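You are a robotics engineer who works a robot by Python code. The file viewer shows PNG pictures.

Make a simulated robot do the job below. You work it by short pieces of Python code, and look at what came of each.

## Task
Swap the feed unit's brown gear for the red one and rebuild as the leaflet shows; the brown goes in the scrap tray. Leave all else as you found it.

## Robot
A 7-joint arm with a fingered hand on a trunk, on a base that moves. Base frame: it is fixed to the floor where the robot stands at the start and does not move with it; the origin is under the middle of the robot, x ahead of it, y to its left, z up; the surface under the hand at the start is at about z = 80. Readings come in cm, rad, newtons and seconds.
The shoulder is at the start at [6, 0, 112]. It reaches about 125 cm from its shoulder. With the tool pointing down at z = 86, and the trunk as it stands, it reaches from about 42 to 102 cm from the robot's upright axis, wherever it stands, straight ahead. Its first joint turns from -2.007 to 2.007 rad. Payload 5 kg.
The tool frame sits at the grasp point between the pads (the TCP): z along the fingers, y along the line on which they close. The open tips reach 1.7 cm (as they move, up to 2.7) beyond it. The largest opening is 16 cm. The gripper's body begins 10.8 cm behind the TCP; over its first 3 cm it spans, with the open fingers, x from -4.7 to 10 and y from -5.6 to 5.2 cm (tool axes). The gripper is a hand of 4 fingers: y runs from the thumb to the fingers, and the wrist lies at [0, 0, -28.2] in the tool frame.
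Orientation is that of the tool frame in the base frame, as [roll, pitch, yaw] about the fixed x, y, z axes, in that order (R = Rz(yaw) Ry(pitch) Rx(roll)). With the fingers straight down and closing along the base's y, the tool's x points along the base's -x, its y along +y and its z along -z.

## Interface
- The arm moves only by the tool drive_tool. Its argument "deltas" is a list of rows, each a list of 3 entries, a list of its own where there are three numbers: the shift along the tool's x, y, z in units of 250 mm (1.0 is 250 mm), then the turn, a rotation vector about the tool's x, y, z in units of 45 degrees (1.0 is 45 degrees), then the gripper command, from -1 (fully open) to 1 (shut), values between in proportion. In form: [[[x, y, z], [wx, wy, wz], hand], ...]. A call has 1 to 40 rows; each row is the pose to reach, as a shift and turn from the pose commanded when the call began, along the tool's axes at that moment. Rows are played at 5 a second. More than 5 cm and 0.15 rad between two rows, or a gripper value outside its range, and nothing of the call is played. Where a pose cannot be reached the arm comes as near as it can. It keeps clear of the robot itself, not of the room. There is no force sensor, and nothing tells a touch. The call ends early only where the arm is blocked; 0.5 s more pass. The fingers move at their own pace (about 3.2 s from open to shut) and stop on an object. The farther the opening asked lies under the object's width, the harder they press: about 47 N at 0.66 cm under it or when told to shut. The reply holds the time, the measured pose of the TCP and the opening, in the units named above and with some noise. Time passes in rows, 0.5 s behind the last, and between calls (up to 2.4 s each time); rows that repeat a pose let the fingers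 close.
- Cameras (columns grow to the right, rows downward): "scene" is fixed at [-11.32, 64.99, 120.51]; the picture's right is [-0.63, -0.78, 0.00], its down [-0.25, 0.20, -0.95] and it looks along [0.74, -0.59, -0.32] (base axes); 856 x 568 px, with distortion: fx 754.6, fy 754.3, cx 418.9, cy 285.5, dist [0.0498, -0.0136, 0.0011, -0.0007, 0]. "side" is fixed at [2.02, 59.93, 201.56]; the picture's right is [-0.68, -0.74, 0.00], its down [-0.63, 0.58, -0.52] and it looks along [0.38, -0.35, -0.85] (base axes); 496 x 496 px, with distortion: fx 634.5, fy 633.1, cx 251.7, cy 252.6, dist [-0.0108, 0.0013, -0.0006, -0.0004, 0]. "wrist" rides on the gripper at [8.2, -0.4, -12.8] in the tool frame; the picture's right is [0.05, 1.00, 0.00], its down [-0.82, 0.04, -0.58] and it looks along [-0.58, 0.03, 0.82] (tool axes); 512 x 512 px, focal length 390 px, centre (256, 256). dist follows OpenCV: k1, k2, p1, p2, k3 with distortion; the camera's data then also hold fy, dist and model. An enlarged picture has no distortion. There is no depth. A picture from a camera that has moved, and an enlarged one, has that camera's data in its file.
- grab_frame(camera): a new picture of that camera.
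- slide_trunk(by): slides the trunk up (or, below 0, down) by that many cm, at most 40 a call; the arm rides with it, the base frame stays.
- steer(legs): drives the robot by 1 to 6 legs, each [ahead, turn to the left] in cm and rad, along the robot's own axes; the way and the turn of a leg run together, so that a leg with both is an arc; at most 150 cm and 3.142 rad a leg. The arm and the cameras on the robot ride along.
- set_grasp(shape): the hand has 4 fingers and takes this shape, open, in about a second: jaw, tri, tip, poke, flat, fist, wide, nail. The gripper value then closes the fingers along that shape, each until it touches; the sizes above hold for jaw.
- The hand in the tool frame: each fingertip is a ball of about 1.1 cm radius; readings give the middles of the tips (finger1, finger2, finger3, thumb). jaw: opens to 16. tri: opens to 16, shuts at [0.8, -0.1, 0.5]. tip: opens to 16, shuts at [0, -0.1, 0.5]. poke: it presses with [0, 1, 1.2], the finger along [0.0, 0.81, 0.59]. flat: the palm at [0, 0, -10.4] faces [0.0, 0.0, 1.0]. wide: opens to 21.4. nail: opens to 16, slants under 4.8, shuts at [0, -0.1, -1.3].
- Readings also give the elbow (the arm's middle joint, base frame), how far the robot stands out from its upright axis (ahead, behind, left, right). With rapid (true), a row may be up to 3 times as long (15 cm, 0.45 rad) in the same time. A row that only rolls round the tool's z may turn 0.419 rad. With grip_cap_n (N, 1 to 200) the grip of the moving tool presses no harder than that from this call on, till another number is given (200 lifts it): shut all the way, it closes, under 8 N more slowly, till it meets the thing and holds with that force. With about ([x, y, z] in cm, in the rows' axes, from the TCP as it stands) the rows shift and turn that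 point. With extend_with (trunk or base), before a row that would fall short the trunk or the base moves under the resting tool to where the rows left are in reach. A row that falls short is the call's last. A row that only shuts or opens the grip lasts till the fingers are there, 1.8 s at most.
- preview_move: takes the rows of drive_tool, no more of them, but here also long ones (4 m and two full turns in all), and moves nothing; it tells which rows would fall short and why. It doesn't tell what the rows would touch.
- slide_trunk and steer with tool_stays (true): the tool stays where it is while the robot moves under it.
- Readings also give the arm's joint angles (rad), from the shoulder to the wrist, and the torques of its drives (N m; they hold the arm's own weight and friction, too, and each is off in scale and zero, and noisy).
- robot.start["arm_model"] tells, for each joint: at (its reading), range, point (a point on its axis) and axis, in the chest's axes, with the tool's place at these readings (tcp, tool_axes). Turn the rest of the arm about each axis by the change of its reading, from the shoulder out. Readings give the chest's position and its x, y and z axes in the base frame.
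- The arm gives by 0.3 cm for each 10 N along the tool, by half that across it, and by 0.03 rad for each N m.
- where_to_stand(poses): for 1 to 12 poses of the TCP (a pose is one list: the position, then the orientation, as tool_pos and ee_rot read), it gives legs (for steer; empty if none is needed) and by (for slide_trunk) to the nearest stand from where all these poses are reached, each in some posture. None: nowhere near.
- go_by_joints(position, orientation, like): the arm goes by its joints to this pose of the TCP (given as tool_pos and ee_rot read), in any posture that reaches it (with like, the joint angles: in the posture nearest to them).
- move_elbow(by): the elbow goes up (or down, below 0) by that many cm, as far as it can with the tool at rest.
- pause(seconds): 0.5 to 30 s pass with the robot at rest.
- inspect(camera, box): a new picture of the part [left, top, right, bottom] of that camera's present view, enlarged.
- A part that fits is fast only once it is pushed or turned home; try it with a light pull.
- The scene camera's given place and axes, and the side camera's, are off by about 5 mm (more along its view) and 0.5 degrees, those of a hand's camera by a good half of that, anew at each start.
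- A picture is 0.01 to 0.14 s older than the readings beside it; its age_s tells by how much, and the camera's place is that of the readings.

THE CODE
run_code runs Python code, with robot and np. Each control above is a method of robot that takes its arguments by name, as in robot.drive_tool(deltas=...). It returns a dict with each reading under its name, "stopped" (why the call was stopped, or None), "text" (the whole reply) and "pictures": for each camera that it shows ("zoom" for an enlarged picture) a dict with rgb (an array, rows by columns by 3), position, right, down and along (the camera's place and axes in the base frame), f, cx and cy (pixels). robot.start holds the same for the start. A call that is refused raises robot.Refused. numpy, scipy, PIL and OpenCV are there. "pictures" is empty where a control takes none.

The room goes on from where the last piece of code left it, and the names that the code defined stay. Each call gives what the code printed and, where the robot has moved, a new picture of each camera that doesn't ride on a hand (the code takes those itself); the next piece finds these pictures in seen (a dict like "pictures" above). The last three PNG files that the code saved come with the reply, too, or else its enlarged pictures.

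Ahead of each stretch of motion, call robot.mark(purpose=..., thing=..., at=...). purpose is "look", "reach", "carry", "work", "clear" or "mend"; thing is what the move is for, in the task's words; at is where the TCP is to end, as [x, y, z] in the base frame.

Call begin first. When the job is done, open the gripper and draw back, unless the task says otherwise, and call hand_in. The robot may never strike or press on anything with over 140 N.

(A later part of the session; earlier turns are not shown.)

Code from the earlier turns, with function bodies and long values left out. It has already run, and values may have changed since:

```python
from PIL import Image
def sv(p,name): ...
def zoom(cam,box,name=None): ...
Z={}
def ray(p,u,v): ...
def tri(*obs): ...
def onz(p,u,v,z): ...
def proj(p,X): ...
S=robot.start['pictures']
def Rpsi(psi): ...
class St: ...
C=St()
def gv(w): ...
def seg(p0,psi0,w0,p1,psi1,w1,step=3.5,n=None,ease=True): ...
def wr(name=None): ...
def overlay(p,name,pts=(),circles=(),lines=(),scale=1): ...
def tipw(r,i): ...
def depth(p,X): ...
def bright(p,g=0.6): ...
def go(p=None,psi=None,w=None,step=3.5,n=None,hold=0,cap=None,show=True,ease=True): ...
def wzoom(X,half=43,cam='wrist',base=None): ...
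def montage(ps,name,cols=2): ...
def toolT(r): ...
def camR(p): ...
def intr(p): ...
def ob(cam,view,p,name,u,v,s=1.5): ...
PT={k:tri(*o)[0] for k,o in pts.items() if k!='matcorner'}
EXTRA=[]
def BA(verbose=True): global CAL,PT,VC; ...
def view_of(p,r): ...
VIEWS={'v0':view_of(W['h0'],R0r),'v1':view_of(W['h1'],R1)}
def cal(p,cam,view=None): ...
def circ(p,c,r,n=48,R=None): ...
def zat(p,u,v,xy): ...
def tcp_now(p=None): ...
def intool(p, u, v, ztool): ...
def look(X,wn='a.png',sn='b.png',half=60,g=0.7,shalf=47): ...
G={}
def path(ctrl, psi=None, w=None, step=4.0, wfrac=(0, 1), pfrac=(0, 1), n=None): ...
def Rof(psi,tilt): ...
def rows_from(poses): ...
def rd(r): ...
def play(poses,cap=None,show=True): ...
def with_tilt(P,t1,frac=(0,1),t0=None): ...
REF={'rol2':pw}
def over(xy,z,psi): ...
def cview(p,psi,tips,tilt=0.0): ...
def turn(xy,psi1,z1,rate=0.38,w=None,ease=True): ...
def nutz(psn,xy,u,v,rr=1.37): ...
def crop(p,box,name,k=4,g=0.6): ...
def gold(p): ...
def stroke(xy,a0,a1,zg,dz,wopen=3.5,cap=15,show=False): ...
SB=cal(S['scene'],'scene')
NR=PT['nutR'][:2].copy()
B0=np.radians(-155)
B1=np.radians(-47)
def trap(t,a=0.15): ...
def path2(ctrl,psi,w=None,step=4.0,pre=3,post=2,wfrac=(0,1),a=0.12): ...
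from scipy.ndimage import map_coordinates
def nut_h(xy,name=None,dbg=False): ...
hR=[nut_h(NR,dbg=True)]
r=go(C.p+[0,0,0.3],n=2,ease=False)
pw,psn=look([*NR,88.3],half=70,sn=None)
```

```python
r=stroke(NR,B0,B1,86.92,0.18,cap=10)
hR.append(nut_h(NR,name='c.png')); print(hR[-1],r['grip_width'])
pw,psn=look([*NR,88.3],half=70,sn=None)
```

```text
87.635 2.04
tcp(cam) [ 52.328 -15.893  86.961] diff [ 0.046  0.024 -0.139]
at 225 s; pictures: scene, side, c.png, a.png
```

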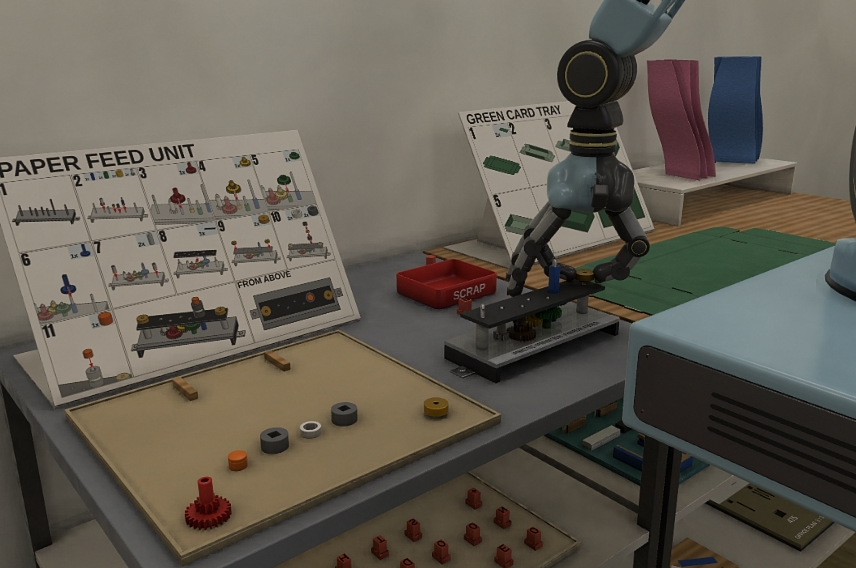

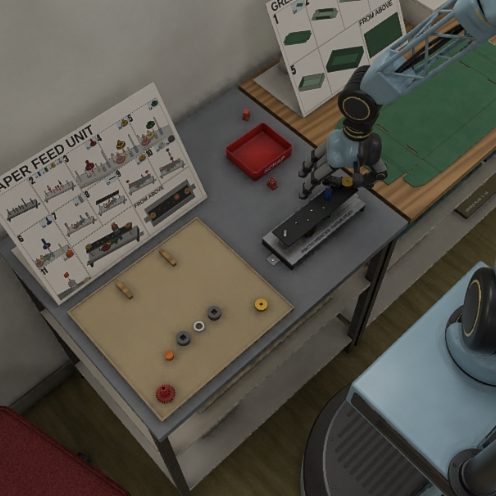

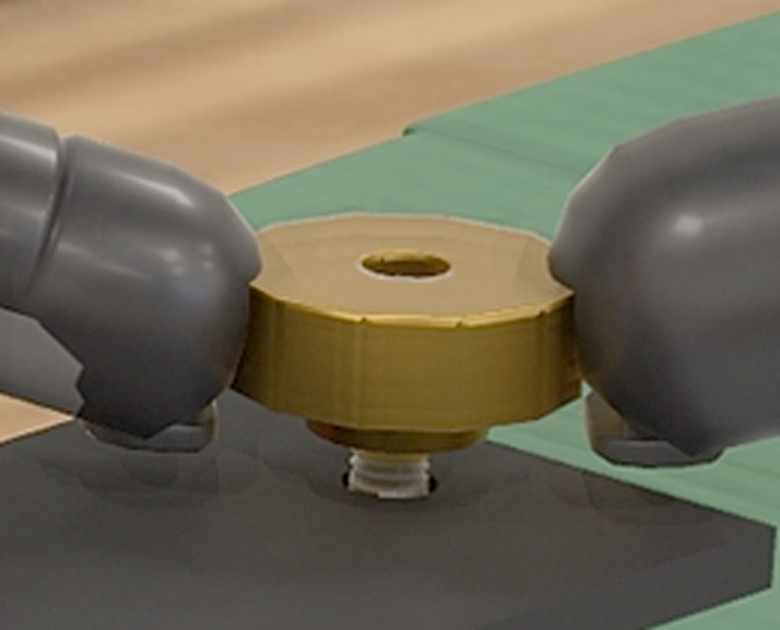

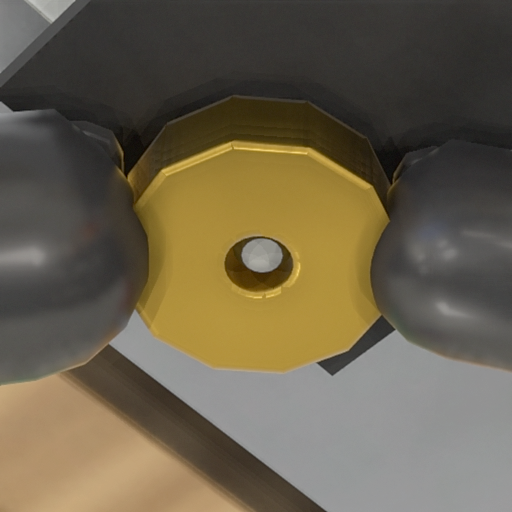

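```python
robot.mark(purpose='carry',thing='right brass nut',at=[50.5,21.1,80.97])
r=go(C.p+[0,0,1.7]+Rpsi(C.psi)@np.array([0,0.03,0]),n=6,ease=False)
print(nut_h(NR,name='c.png'))
pw,psn=look([*NR,89.5],half=70,sn=None)
```

```text
t 226.7 stop None pos [ 52.28 -15.78  88.67] cmd [ 52.304 -15.897  88.8  ] psi -0.820 tilt 0.000 roterr [-0.003 -0.002  0.004] w 2.03 / 0.0
   tips [[3.06, 9.45, 0.49], [0.0, 1.96, -1.22], [-2.92, 9.48, 0.41], [-0.01, -2.43, -1.42]] 
   q [0.96, 0.531, 0.742, 2.255, -0.675, 0.583, -0.456] tq [-1.19, -26.81, 6.27, -8.67, 0.05, -0.32, 0.02]
88.7
tcp(cam) [ 52.412 -15.909  88.698] diff [ 0.108 -0.012 -0.102]
at 227 s; pictures: scene, side, c.png, a.png
```

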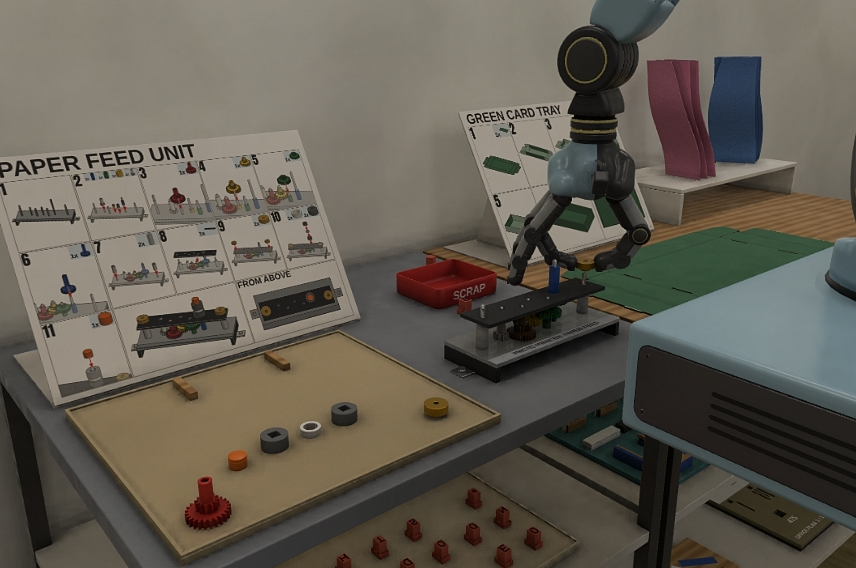

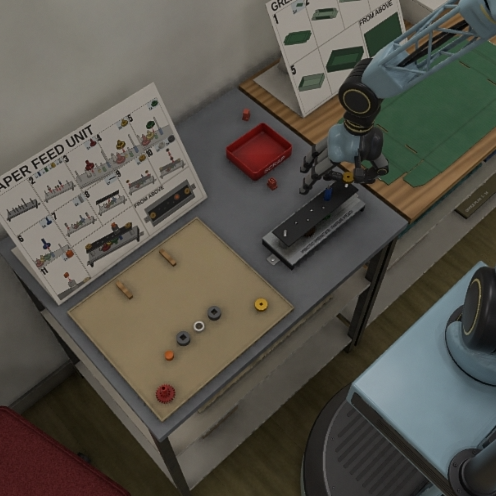

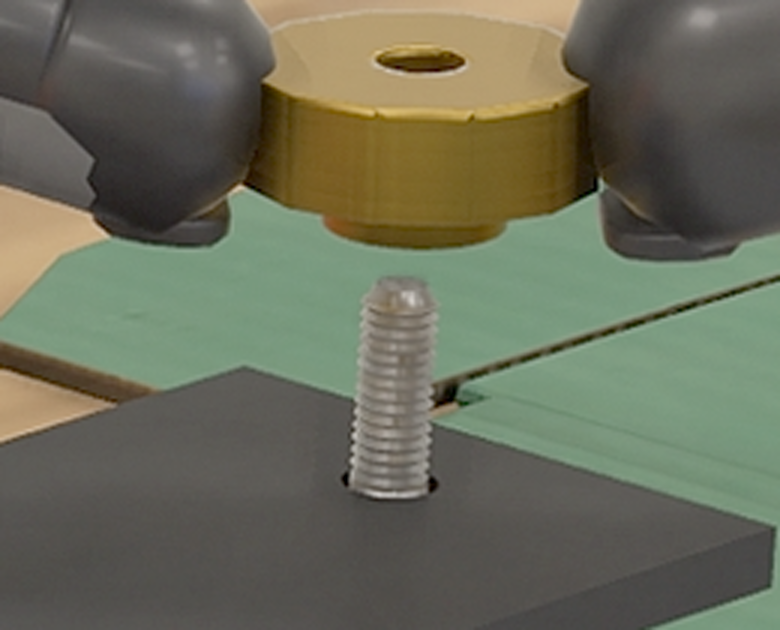

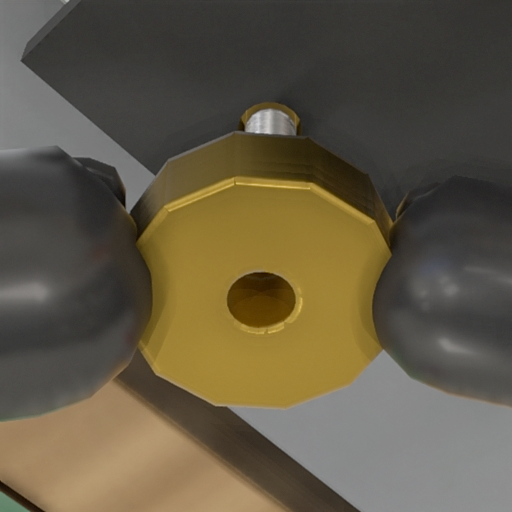

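```python
P=with_tilt(path([[52.3,-16,93.5],[52.3,-12,94.5],[51,12,92],[50.5,21.1,87],[50.5,21.1,83],[50.5,21.1,80.97]],psi=-np.pi/2,step=3.8,pfrac=(0.15,0.6)),0.125,(0.6,0.92))
print(len(P)); r=play(P)
pw,psn=look([50.4,21.1,81.5],half=80,shalf=60)
```

```text
19
t 231.0 stop None pos [50.59 21.02 80.93] cmd [50.5  21.1  80.97] psi -1.571 tilt 0.125 roterr [ 0.003 -0.002 -0.002] w 2.01 / 0.0
   tips [[3.03, 9.47, 0.37], [0.0, 1.96, -1.22], [-2.92, 9.48, 0.41], [-0.01, -2.43, -1.42]] 
   q [-0.274, 0.562, 0.229, 2.327, -0.876, 0.23, 1.316] tq [-2.53, -30.42, 1.83, -5.19, -0.26, -0.49, 0.11]
tcp(cam) [50.439 21.078 80.986] diff [-0.061 -0.022  0.016]
at 231 s; pictures: scene, side, a.png, b.png
```

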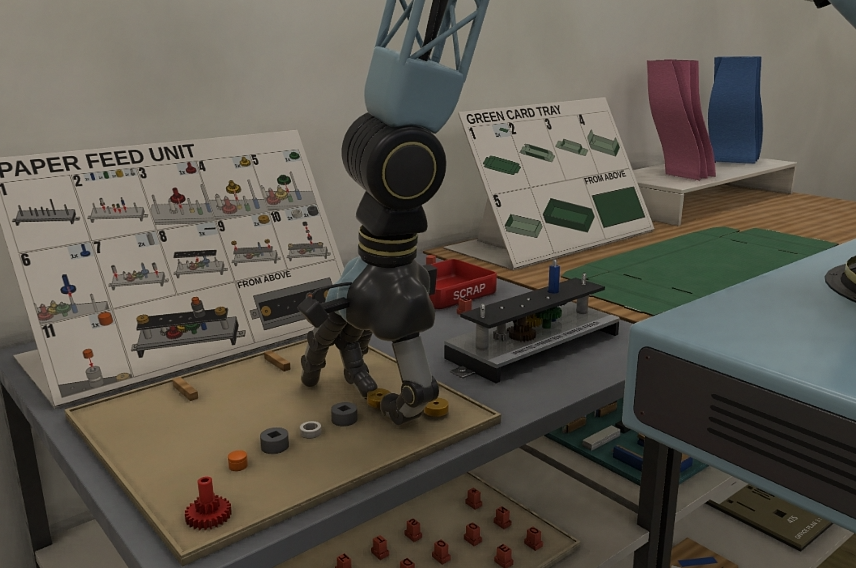

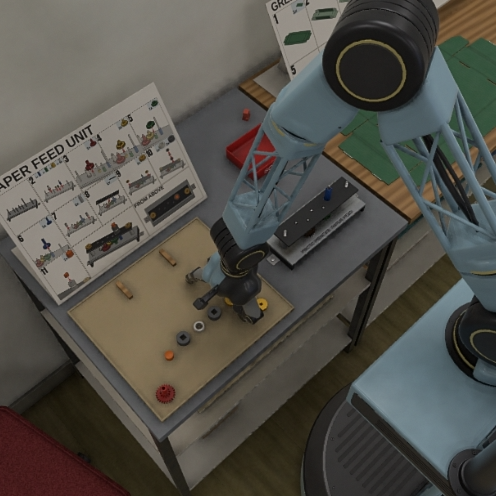

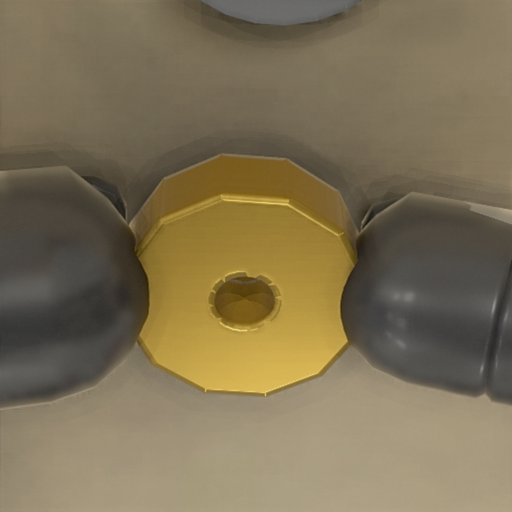

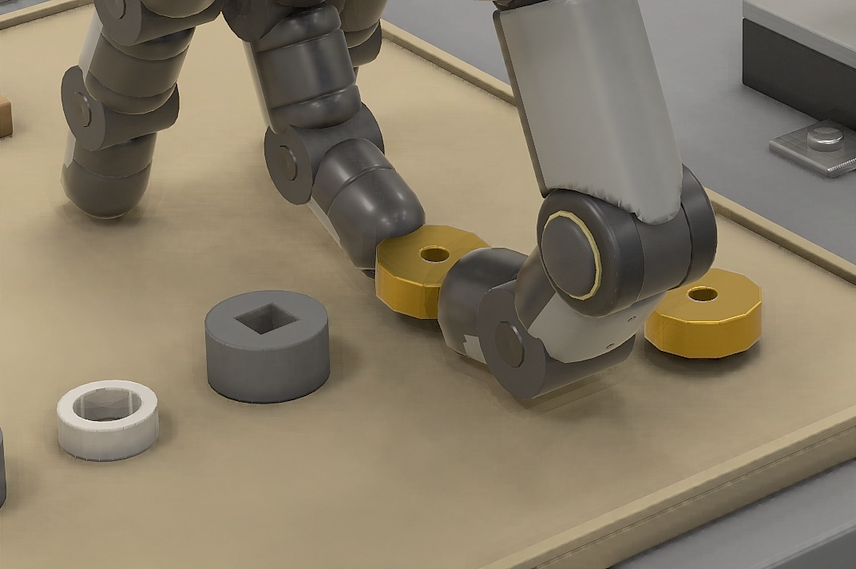

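```python
robot.mark(purpose='clear',thing='right brass nut',at=[51,14,91])
r=go(w=3.3,n=1,show=False)
r=play(with_tilt(path([[50.5,21.1,87],[51,14,91]]),0.0,(0.3,1)),show=False)
robot.mark(purpose='reach',thing='top plate',at=[52.27,-6.22,87.3])
r=robot.set_grasp(shape='jaw'); C.w=16.0
r=play(path([[52.27,0,94],[52.27,-6.22,94],[52.27,-6.22,90.0]],w=7.0,n=13,wfrac=(0,0.75)))
pw,psn=look([52.2,-6.2,88],half=130,shalf=60)
```

```text
t 238.2 stop None pos [52.29 -5.94 90.04] cmd [52.27 -6.22 90.  ] psi -1.571 tilt 0.000 roterr [ 0.001  0.001 -0.002] w 6.82 / 7.0
   tips [[2.98, 4.43, 0.69], [-0.04, 4.46, 0.56], [-3.03, 4.44, 0.59], [0.01, -4.74, 0.44]] 
   q [0.518, 0.393, 0.44, 2.304, -0.344, 0.504, 0.195] tq [-2.18, -26.71, 2.34, -8.45, -0.13, -0.35, 0.07]
tcp(cam) [52.243 -6.132 89.932] diff [-0.027  0.088 -0.068]
at 238 s; pictures: scene, side, a.png, b.png
```

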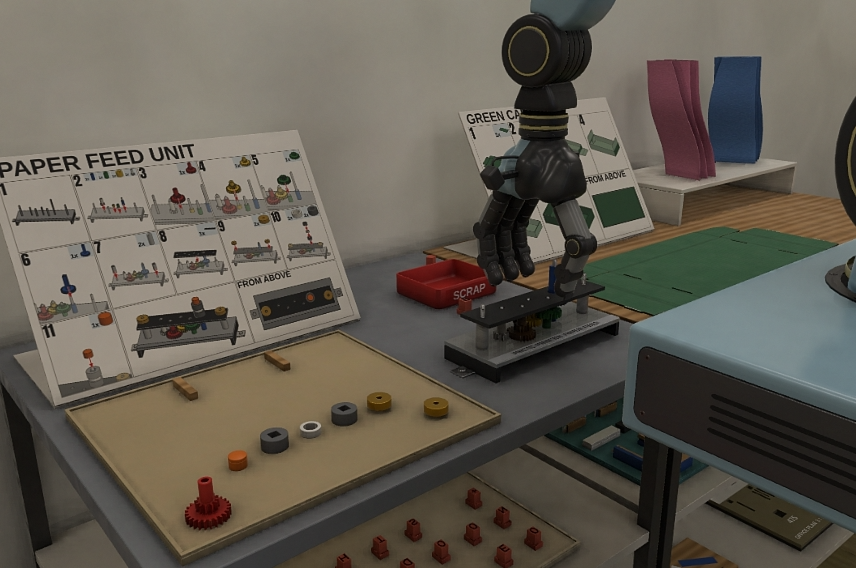

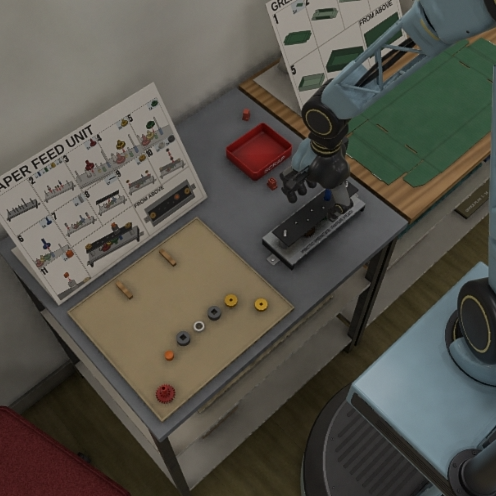

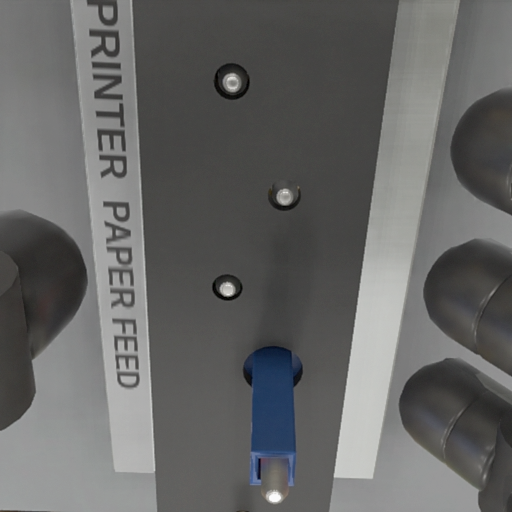

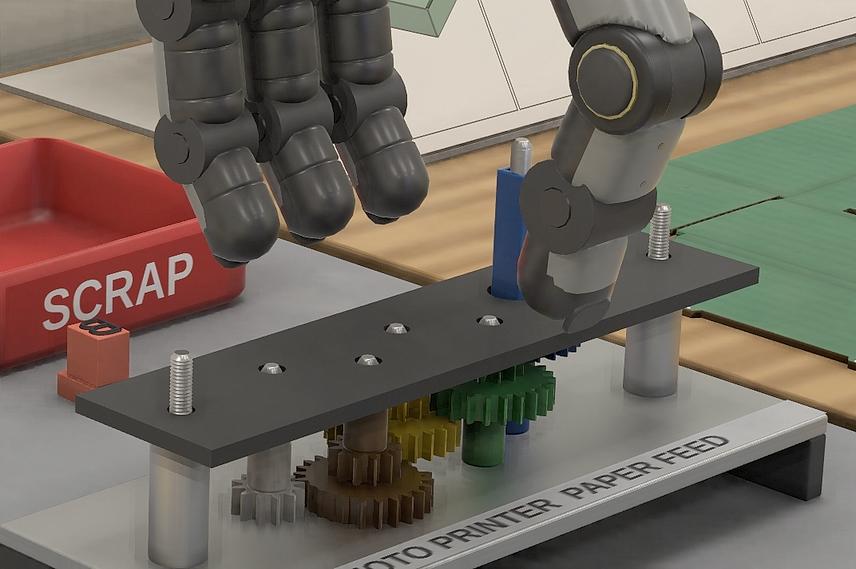

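```python
print(intool(pw,255.5,282,0.5))
VIEWS['v11']=cview(C.p,C.psi,r['fingertips'])
for n_,u,v in [('brown',232,82),('yellow',285,197),('green',228,289),('blue',274,496)]: ob('wrist','v11',pw,n_,u,v,1.0)
# seated hole centres, for the refit later
PLATE0={'pw':pw,'psn':psn}
r=go([52.25,-6.22,87.2],w=6.2,step=1.0,show=False)
r=go(w=0,n=1,cap=25)
G['plate']=(C.p.copy(),C.psi)
REF['plate']=look([52.2,-6.2,87],half=130,shalf=60,wn='c.png',sn=None)
robot.mark(purpose='carry',thing='top plate',at=[67.8,30.05,82.7])
r=go([52.25,-6.22,89.4],n=7)
pw,psn=look([52.2,-6.2,88],half=130,shalf=60)
```

```text
[ 0.105 -0.02   0.5  ]
t 241.1 stop None pos [52.21 -6.12 87.17] cmd [52.25 -6.22 87.2 ] psi -1.571 tilt 0.000 roterr [ 0.001  0.001 -0.002] w 4.72 / 0.0
   tips [[3.0, 3.33, 0.59], [0.01, 3.36, 0.68], [-3.02, 3.41, 0.65], [0.03, -3.48, 0.35]] 
   q [0.473, 0.447, 0.389, 2.311, -0.393, 0.443, 0.237] tq [-1.87, -27.98, 2.91, -7.58, -0.05, -0.25, -0.05]
tcp(cam) [52.191 -6.105 87.053] diff [-0.059  0.115 -0.147]
t 242.8 stop None pos [52.26 -6.15 89.29] cmd [52.25 -6.22 89.4 ] psi -1.571 tilt 0.000 roterr [ 0.001  0.001 -0.002] w 4.7 / 0.0
   tips [[3.0, 3.33, 0.59], [0.01, 3.36, 0.68], [-3.02, 3.41, 0.65], [0.03, -3.48, 0.35]] 
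   q [0.504, 0.403, 0.422, 2.306, -0.351, 0.49, 0.201] tq [-1.85, -26.68, 2.9, -8.22, 0.03, -0.17, -0.04]
tcp(cam) [52.185 -6.09  89.296] diff [-0.065  0.13  -0.104]
at 243 s; pictures: scene, side, c.png, a.png, b.png
```

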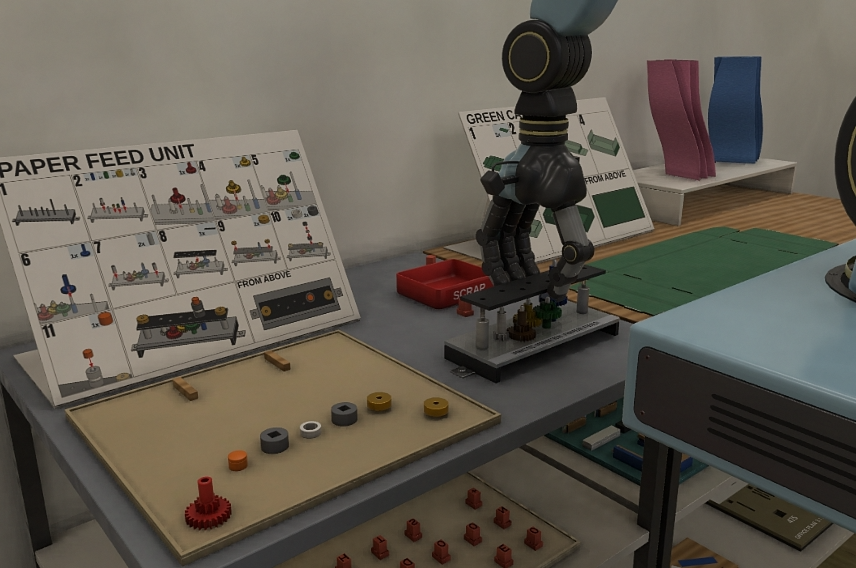

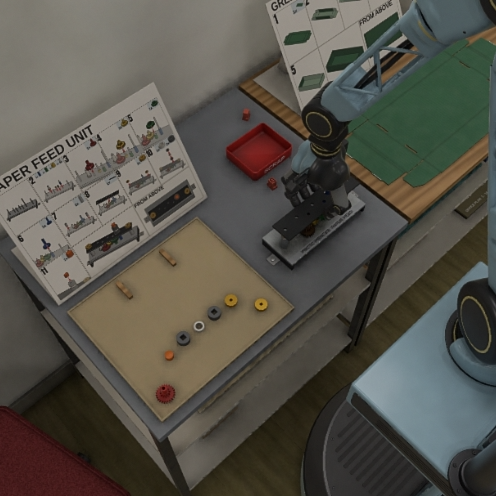

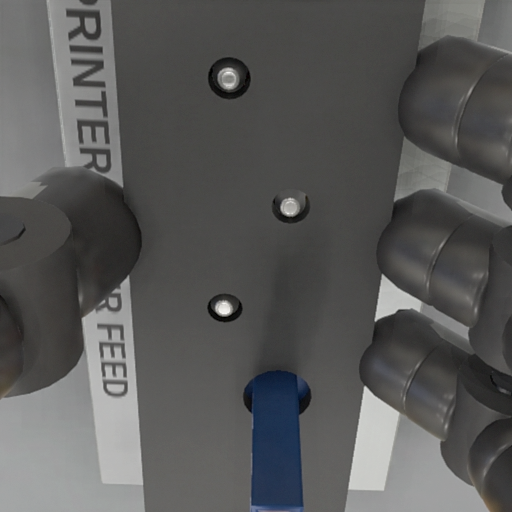

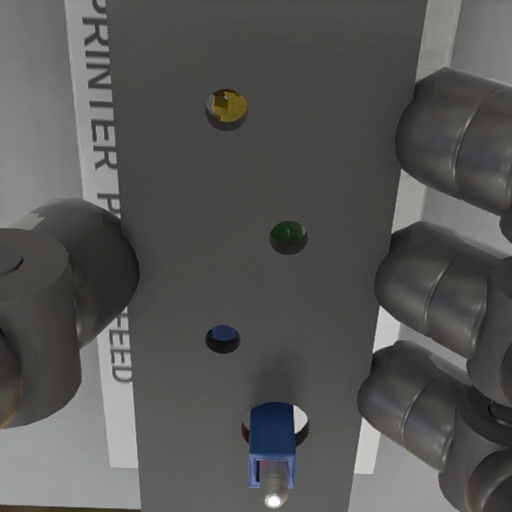

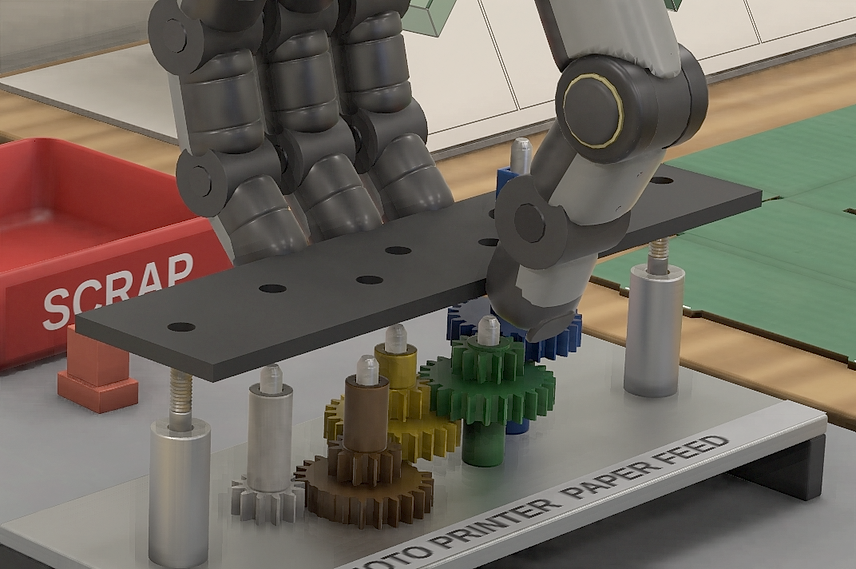

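```python
REF['plate_up']=(pw,psn,C.p.copy())
BA(verbose=False); SB=cal(S['scene'],'scene'); TB=cal(S['side'],'side')
s4=cal(Z['s4'],'scene'); t4=cal(Z['t4'],'side')
for a,b in [((170,391),(133,399)),((175,431),(138,411)),((737,214),(392,205)),((739,254),(395,217)),((75,305),(57,317)),((630,145),(315,128))]:
    print(*tri((s4,*a),(t4,*b)))
p=cal(zoom('side',[120,215,180,275],'a.png'),'side'); p2=cal(zoom('scene',[190,335,280,395],'b.png'),'scene')
print(tri((SB,338,331),(TB,198,218)),tri((SB,359,320),(TB,207,208)),tri((SB,53,404),(TB,61,300)),tri((SB,298,131),(TB,154,83)))
```

```text
[65.408 36.525 81.7  ] [0.024, 0.024]
[65.305 36.545 80.857] [0.035, 0.035]
[65.332 23.655 81.808] [0.001, 0.001]
[65.329 23.652 80.854] [0.02, 0.02]
[70.27  36.536 81.796] [0.01, 0.01]
[70.269 23.617 81.769] [0.028, 0.028]
(array([71.637, 12.33 , 81.051]), [0.155, 0.155]) (array([71.812,  9.   , 81.769]), [0.146, 0.146]) (array([75.586, 47.871, 80.393]), [0.509, 0.509]) (array([ 89.765,   6.564, 106.326]), [0.064, 0.064])
at 243 s; pictures: a.png, b.png
```

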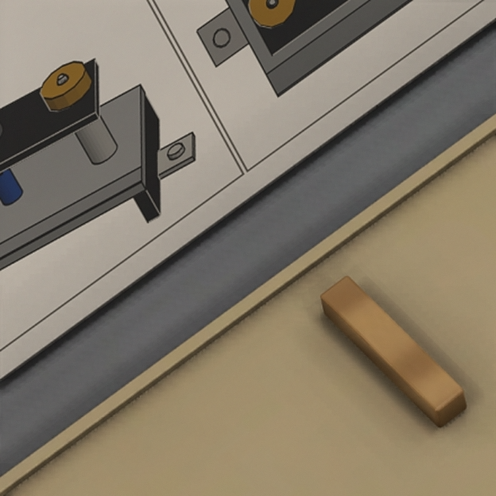

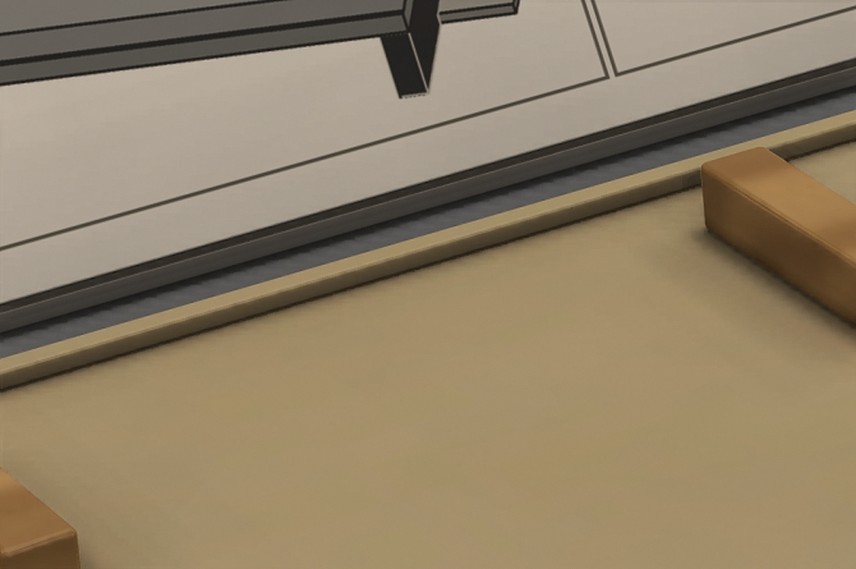

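```python
print('rim inner bottom',onz(p2,428,268,80.8),'top inner',onz(p2,428,252,81.15),'top outer',onz(p2,428,238,81.15))
print('side rim inner',onz(p,250,312,81.15),'outer',onz(p,250,300,81.15),'leaflet foot',onz(p,250,190,80.8))
```

```text
rim inner bottom [71.603 28.026 80.8  ] top inner [71.35  28.117 81.15 ] top outer [71.766 27.913 81.15 ]
side rim inner [71.501 26.15  81.15 ] outer [71.802 25.915 81.15 ] leaflet foot [74.815 23.625 80.8  ]
at 243 s; pictures: none, as the robot has not moved
```

```python
robot.mark(purpose='carry',thing='top plate',at=[66.5,30.05,82.72])
P=seg(C.p,C.psi,C.w,[52.25,-6.22,92.7],C.psi,C.w,n=5,ease=False)
keep=C.p.copy(); C.p=P[-1][0]
P+=path([[52.25,-6.22,94.5],[59,13,94],[66.5,30.05,91],[66.5,30.05,86],[66.5,30.05,83.1]],step=3.6)
C.p=keep
P+=[(np.array([66.5,30.05,z]),C.psi,C.w) for z in (82.9,82.72)]
r=play(P)
pw,psn=look([66.4,30,82.2],half=130,shalf=75)
```

```text
t 248.6 stop None pos [66.5  30.24 82.64] cmd [66.5  30.05 82.72] psi -1.571 tilt 0.000 roterr [ 0.001  0.001 -0.002] w 4.72 / 0.0
   tips [[3.0, 3.33, 0.59], [0.01, 3.36, 0.68], [-3.02, 3.41, 0.65], [0.03, -3.48, 0.35]] 
   q [-0.164, 0.791, 0.405, 1.768, -0.461, 0.681, 0.827] tq [-2.18, -41.92, 5.39, -9.71, -0.2, -0.46, 0.07]
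tcp(cam) [66.513 30.291 82.673] diff [ 0.013  0.241 -0.047]
at 249 s; pictures: scene, side, a.png, b.png
```

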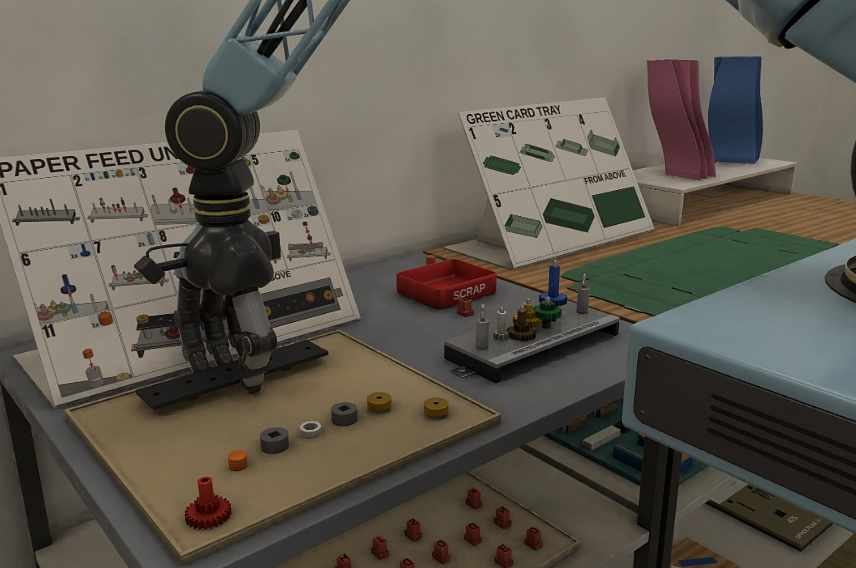

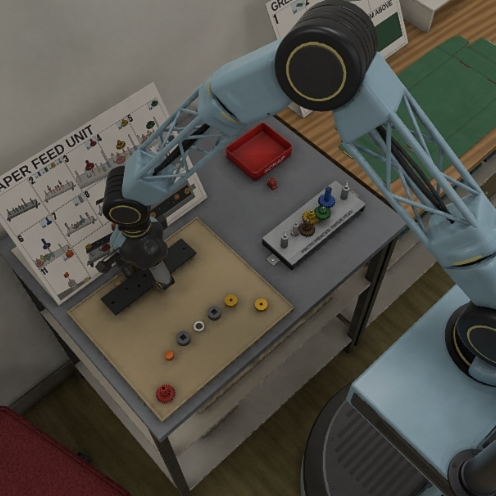

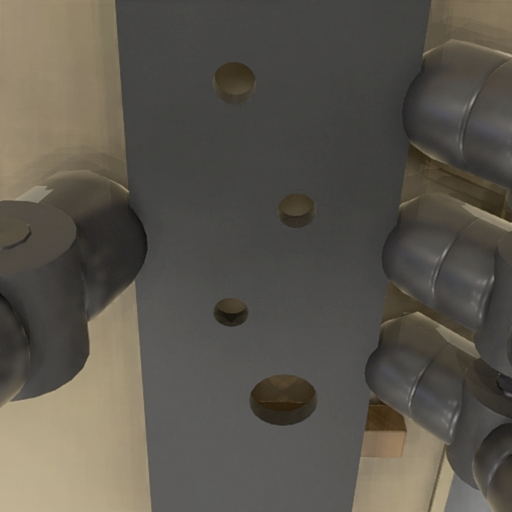

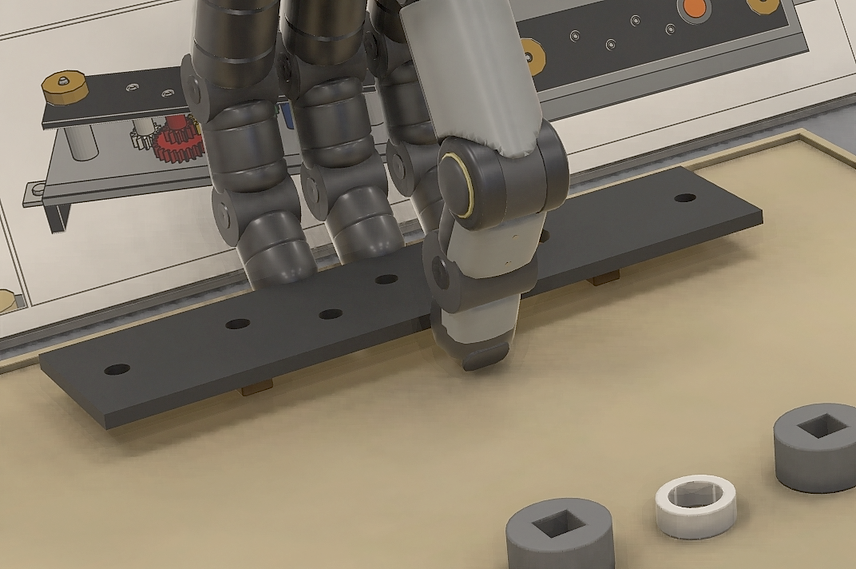

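```python
Z['g1']=cal(zoom('scene',[470,262,612,356]),'scene'); 
im=bright(Z['g1'],0.65); crop(im,(120,0,720,500),'a.png',k=2,g=1)
Z['g2']=cal(zoom('side',[272,172,354,254]),'side'); crop(Z['g2'],(0,0,496,496),'b.png',k=2,g=0.7)
print(Z['g1']['f'])
```

```text
4564.1
at 249 s; pictures: a.png, b.png
```

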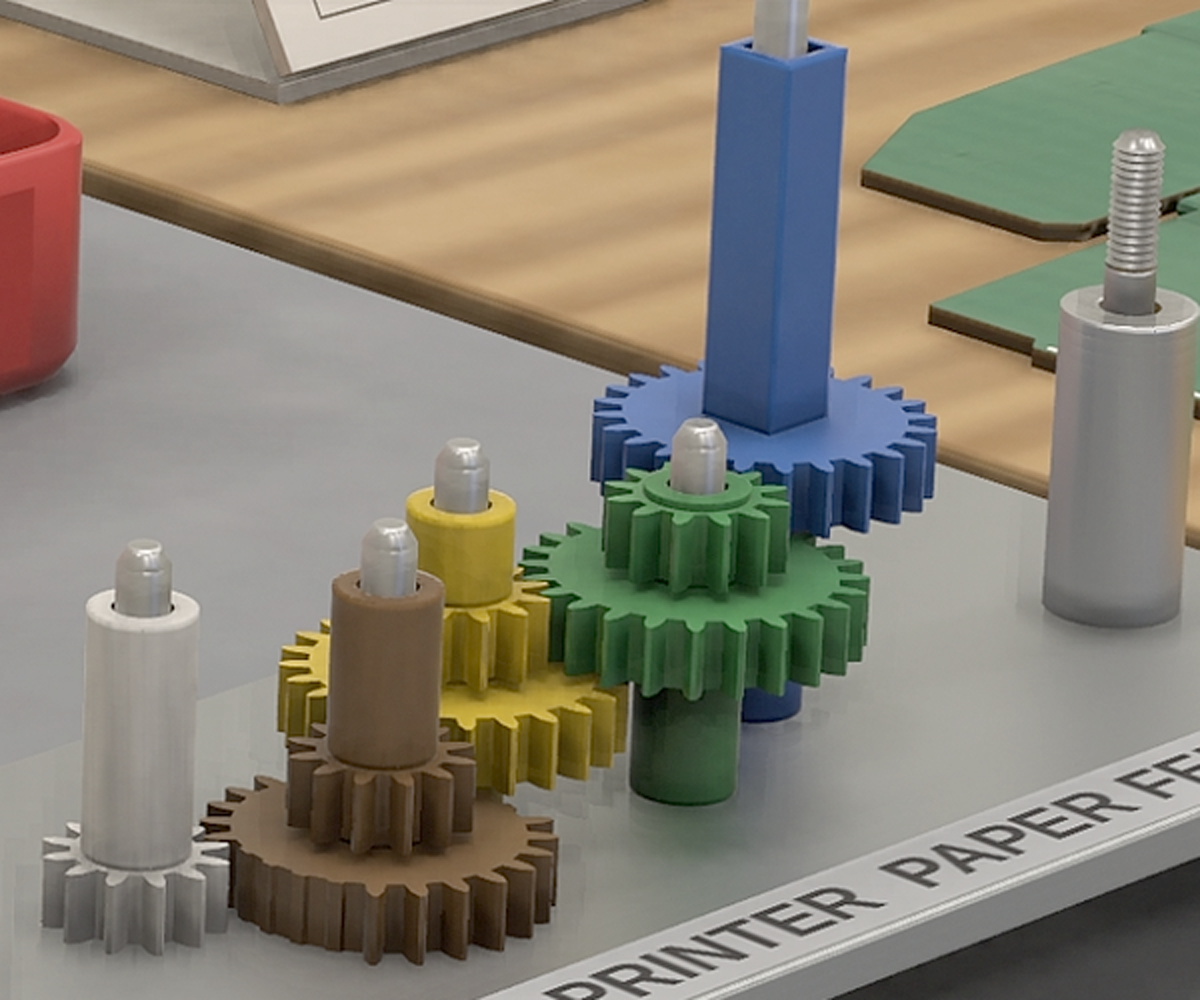

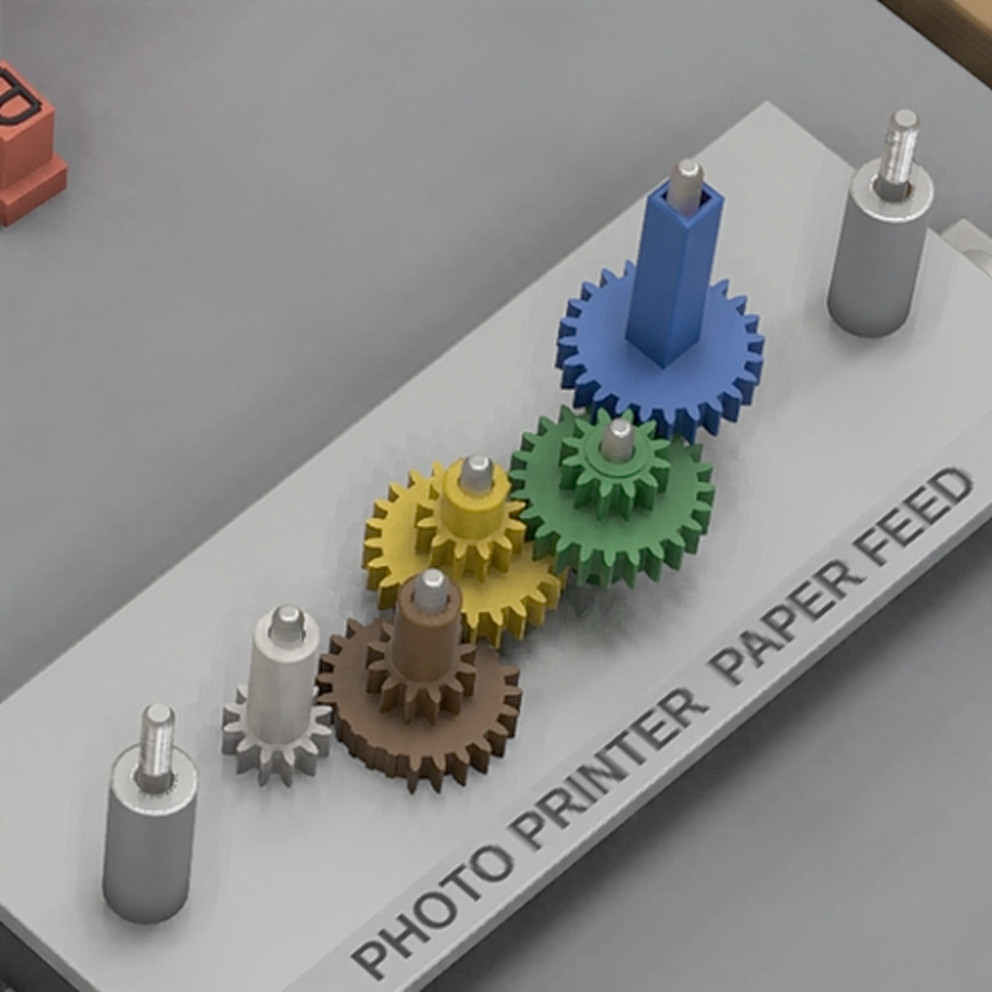

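```python
for n_,u,v in [('white',144,543),('brown',389,522),('yellow',463,442),('green',700,422),('nutR',1140,133)]:
    ob('scene',None,Z['g1'],n_,(u+0.5)/2-0.5+120,(v+0.5)/2-0.5,1.2)
for n_,u,v in [('white',289,613),('brown',433,577),('yellow',479,461),('green',620,427),('nutR',905,118),('nutL',158,713),('blue',689,167)]:
    ob('side',None,Z['g2'],n_,(u+0.5)/2-0.5,(v+0.5)/2-0.5,1.2)
def cons(P):
    d=lambda a,b: np.linalg.norm(P[a][:2]-P[b][:2])
    o=[(d('white','brown')-d('brown','yellow'))/0.01,(d('yellow','green')-d('brown','yellow'))/0.01,(d('green','blue')-d('brown','yellow'))/0.01]
    o+=list((P['white'][:2]+P['blue'][:2]-2*P['yellow'][:2])/0.015)
    return o
EXTRA[:]=[cons]
BA(); SB=cal(S['scene'],'scene'); TB=cal(S['side'],'side')
```

```text
cost 20.76292937993407 scene [-0.095 -0.18   0.416  0.007 -0.005 -0.001] side [-0.042 -0.087  0.045 -0.001  0.001 -0.001] mount [-0.325  0.222 -0.088  0.006 -0.002  0.002]
v0 [ 0.023 -0.067 -0.008 -0.001 -0.001 -0.001]
v1 [ 0.044 -0.002  0.078  0.    -0.    -0.   ]
v10 [ 0.022 -0.005  0.001  0.    -0.     0.   ]
v11 [-0.029  0.017  0.022 -0.     0.    -0.   ]
v2 [ 0.013  0.064 -0.04  -0.     0.    -0.   ]
v3 [-0.012  0.045 -0.035 -0.    -0.    -0.   ]
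v4 [-0.05  -0.016  0.014  0.    -0.     0.   ]
v5 [-0.014 -0.042 -0.021  0.001  0.001  0.001]
v6 [ 0.013  0.017  0.015 -0.     0.    -0.001]
v7 [ 0.02  -0.018 -0.013  0.     0.    -0.   ]
v8 [-0.029 -0.027  0.     0.    -0.    -0.   ]
v9 [-0.005  0.041  0.002 -0.    -0.    -0.   ]
baseFL [56.898  5.71  82.523]
baseFR [ 56.97  -18.172  82.521]
baseNL [47.372  5.618 82.521]
baseNR [ 47.529 -18.31   82.519]
blue [ 52.815 -10.306  91.302]
brown [51.564 -2.928 86.896]
cap [ 52.843 -10.302  91.7  ]
green [51.574 -7.847 86.898]
nutL [52.156  3.518 88.353]
nutR [ 52.233 -15.977  88.356]
plateFL [54.749  4.935 86.733]
plateFR [ 54.833 -17.356  86.736]
plateNL [49.561  4.896 86.737]
plateNR [ 49.636 -17.391  86.74 ]
red [43.774 44.023 84.481]
white [52.796 -0.464 86.897]
yellow [52.803 -5.386 86.898]
at 249 s; pictures: none, as the robot has not moved
```

```python
ZB=82.52
GEAR={'white':dict(z0=ZB,parts=[(1.05,0,0.8,12),(0.62,0.8,3.6,0)]),
'brown':dict(z0=ZB,parts=[(1.95,0,0.8,24),(1.05,0.8,1.7,12),(0.62,1.7,3.6,0)]),
'yellow':dict(z0=ZB+0.9,parts=[(1.95,0,0.8,24),(1.05,0.8,1.7,12),(0.62,1.7,2.7,0)]),
'green':dict(z0=ZB+1.8,parts=[(1.95,0,0.8,24),(1.05,0.8,1.7,12),(0.62,1.7,1.8,0)]),
'blue':dict(z0=ZB+2.7,parts=[(1.95,0,0.8,24)])}
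GEAR['red']=GEAR['brown']
def gear_lines(p,name,base,R=None):
    R=np.eye(3) if R is None else R; L=[]
    for rr,a,b,n in GEAR[name]['parts']:
        L.append(circ(p,np.array(base)+R@np.array([0,0,b]),rr,R=R))
    rr,a,b,n=GEAR[name]['parts'][0]; L.append(circ(p,base,rr,R=R))
    return L
p=cal(Z['g1'],'scene'); L=[]
for k in ['white','brown','yellow','green','blue']: L+=gear_lines(p,k,[*PT[k][:2],GEAR[k]['z0']])
overlay(bright(p,0.65),'a.png',lines=L,scale=2); Image.open('a.png').crop((240,300,1260,1000)).save('a.png')
```

```text
at 249 s; pictures: a.png
```

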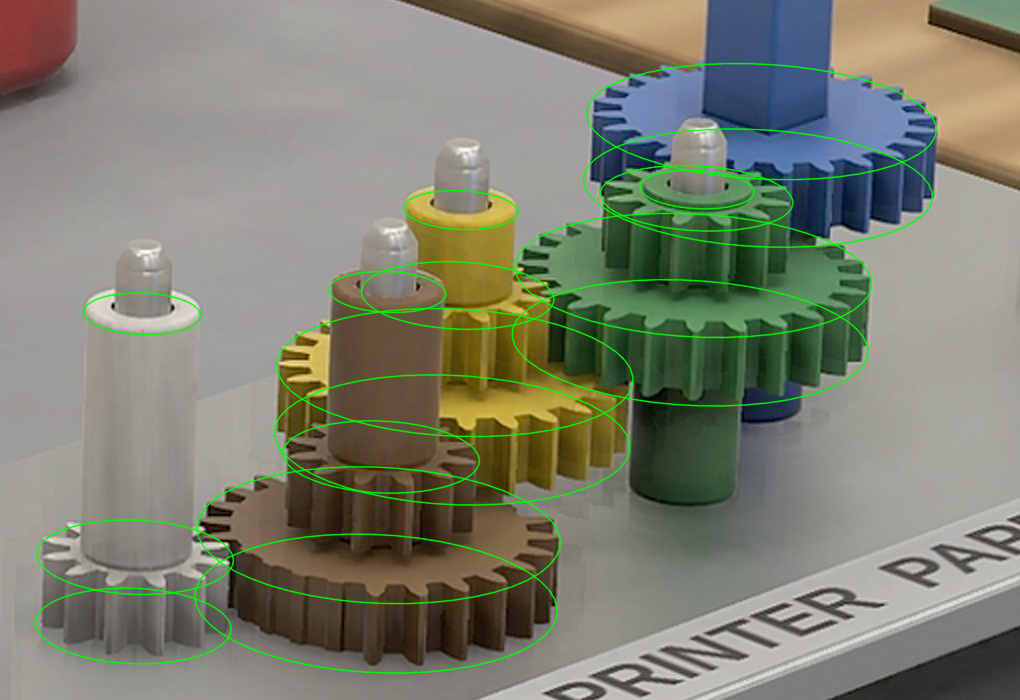

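```python
ZB=82.57
for k,dz in [('white',0),('brown',0),('yellow',0.9),('green',1.8),('blue',2.7)]: GEAR[k]['z0']=ZB+dz
for k in GEAR: GEAR[k]['parts']=[({1.95:1.92,1.05:1.02,0.62:0.6}.get(a,a),b,c,d) for a,b,c,d in GEAR[k]['parts']]
robot.mark(purpose='clear',thing='top plate',at=[62,24,90])
r=go(w=6.0,n=1,show=False)
r=play(path([[66.5,30.05,87],[62,24,91]]),show=False)
robot.mark(purpose='reach',thing='blue gear',at=[52.88,-10.33,87.0])
r=robot.set_grasp(shape='nail'); C.w=16.0
BL=PT['blue'][:2].copy(); H=-np.pi/2
r=play(path([[54,0,95.5],over(BL,95.5,H),over(BL,92,H),over(BL,87.0,H)],w=2.4,n=19,wfrac=(0,0.7)))
pw,psn=look([*BL,87.5],half=100,shalf=55)
```

```text
t 256.7 stop None pos [ 52.89 -10.19  86.99] cmd [ 52.895 -10.326  87.   ] psi -1.571 tilt 0.000 roterr [ 0.001  0.001 -0.002] w 2.35 / 2.4
   tips [[3.01, 11.82, -0.89], [-0.03, 2.14, -1.26], [-3.06, 12.38, -1.43], [0.01, -2.52, -1.39]] 
   q [0.55, 0.466, 0.384, 2.278, -0.391, 0.457, 0.15] tq [-1.53, -27.62, 2.47, -7.42, -0.12, -0.44, -0.04]
tcp(cam) [ 52.92  -10.275  86.957] diff [ 0.025  0.05  -0.043]
at 257 s; pictures: scene, side, a.png, b.png
```

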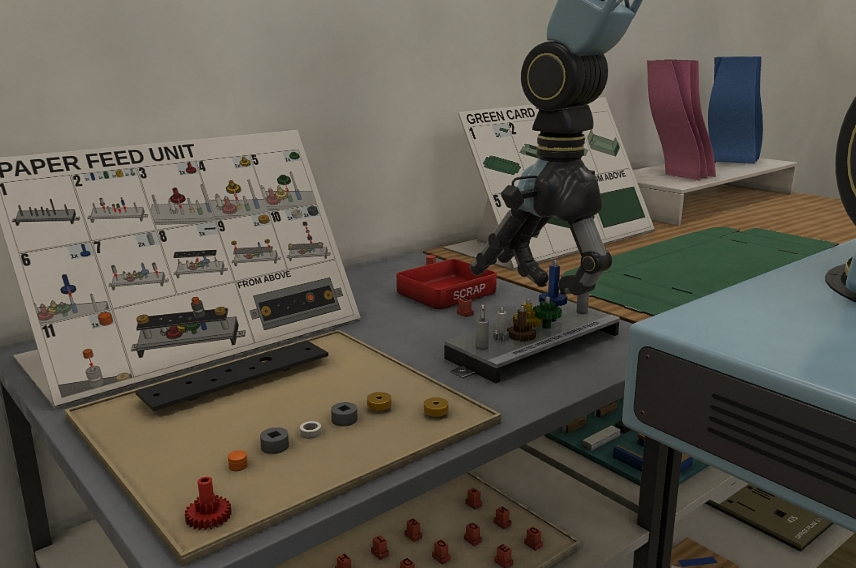

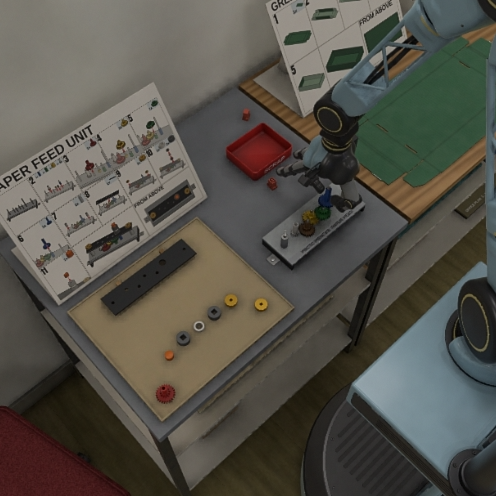

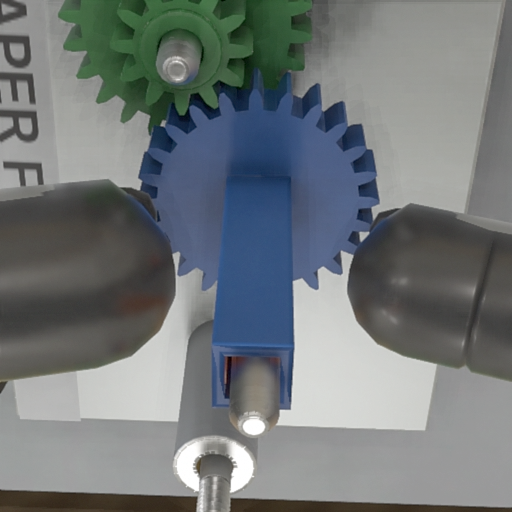

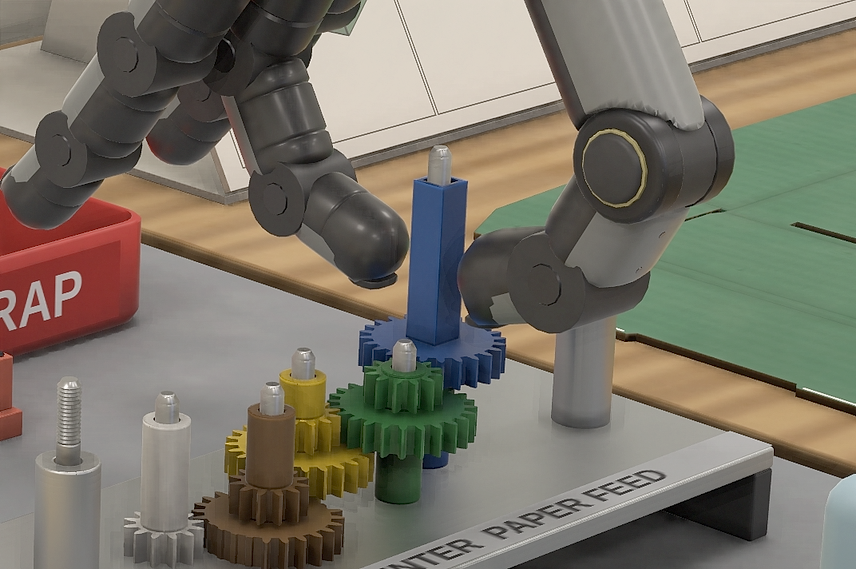

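```python
def cmdcam(p,dt=np.zeros(3)): return cal(p,'wrist',(C.p+dt,Rof(C.psi,C.tilt)))
print(intool(pw,253,425,-(91.3-87.0)),intool(pw,178,69,0.1))
VIEWS['v12']=cview(C.p,C.psi,r['fingertips']); ob('wrist','v12',pw,'blue',253,425,1.0); ob('wrist','v12',pw,'green',178,69,1.0)
REF['blue0']=(cmdcam(pw),psn)
p1=C.p+[-0.07,0,0]
r=play([(p1,H,2.4),(p1,H,0.0)],cap=10)
G['blue']=(C.p.copy(),C.psi)
pw,psn=look([*BL,87.5],half=100,shalf=55,wn='c.png',sn=None); REF['blue']=(cmdcam(pw),psn)
robot.mark(purpose='carry',thing='blue gear',at=[44.3,36,82.5])
r=go(p1+[0,0,6.7],n=11)
pw,psn=look([*BL,92.5],half=120,shalf=55); REF['blue_up']=(cmdcam(pw),psn,C.p.copy())
```

```text
[ 0.075 -0.075 -4.3  ] [ 2.546 -1.293  0.1  ]
t 258.6 stop None pos [ 52.85 -10.2   86.95] cmd [ 52.825 -10.326  87.   ] psi -1.571 tilt 0.000 roterr [ 0.001  0.001 -0.002] w 0.58 / 0.0
   tips [[3.05, 11.1, -0.36], [-0.04, 1.19, -1.18], [-3.07, 11.26, -0.47], [-0.1, -1.55, -1.55]] 
   q [0.548, 0.466, 0.382, 2.279, -0.391, 0.456, 0.15] tq [-0.94, -28.72, 2.41, -5.7, 0.02, 0.53, -0.05]
tcp(cam) [ 52.876 -10.288  86.909] diff [ 0.052  0.038 -0.091]
t 261.0 stop None pos [ 52.82 -10.19  93.64] cmd [ 52.825 -10.326  93.7  ] psi -1.571 tilt 0.000 roterr [ 0.001  0.001 -0.002] w 0.47 / 0.0
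   tips [[3.05, 9.38, 0.37], [-0.04, 1.19, -1.18], [-3.04, 9.37, 0.42], [-0.03, -1.65, -1.38]] 
   q [0.627, 0.34, 0.468, 2.26, -0.274, 0.592, 0.047] tq [-1.28, -23.84, 2.5, -9.94, 0.01, -0.31, -0.03]
tcp(cam) [ 52.751 -10.285  93.639] diff [-0.074  0.041 -0.061]
at 261 s; pictures: scene, side, c.png, a.png, b.png
```

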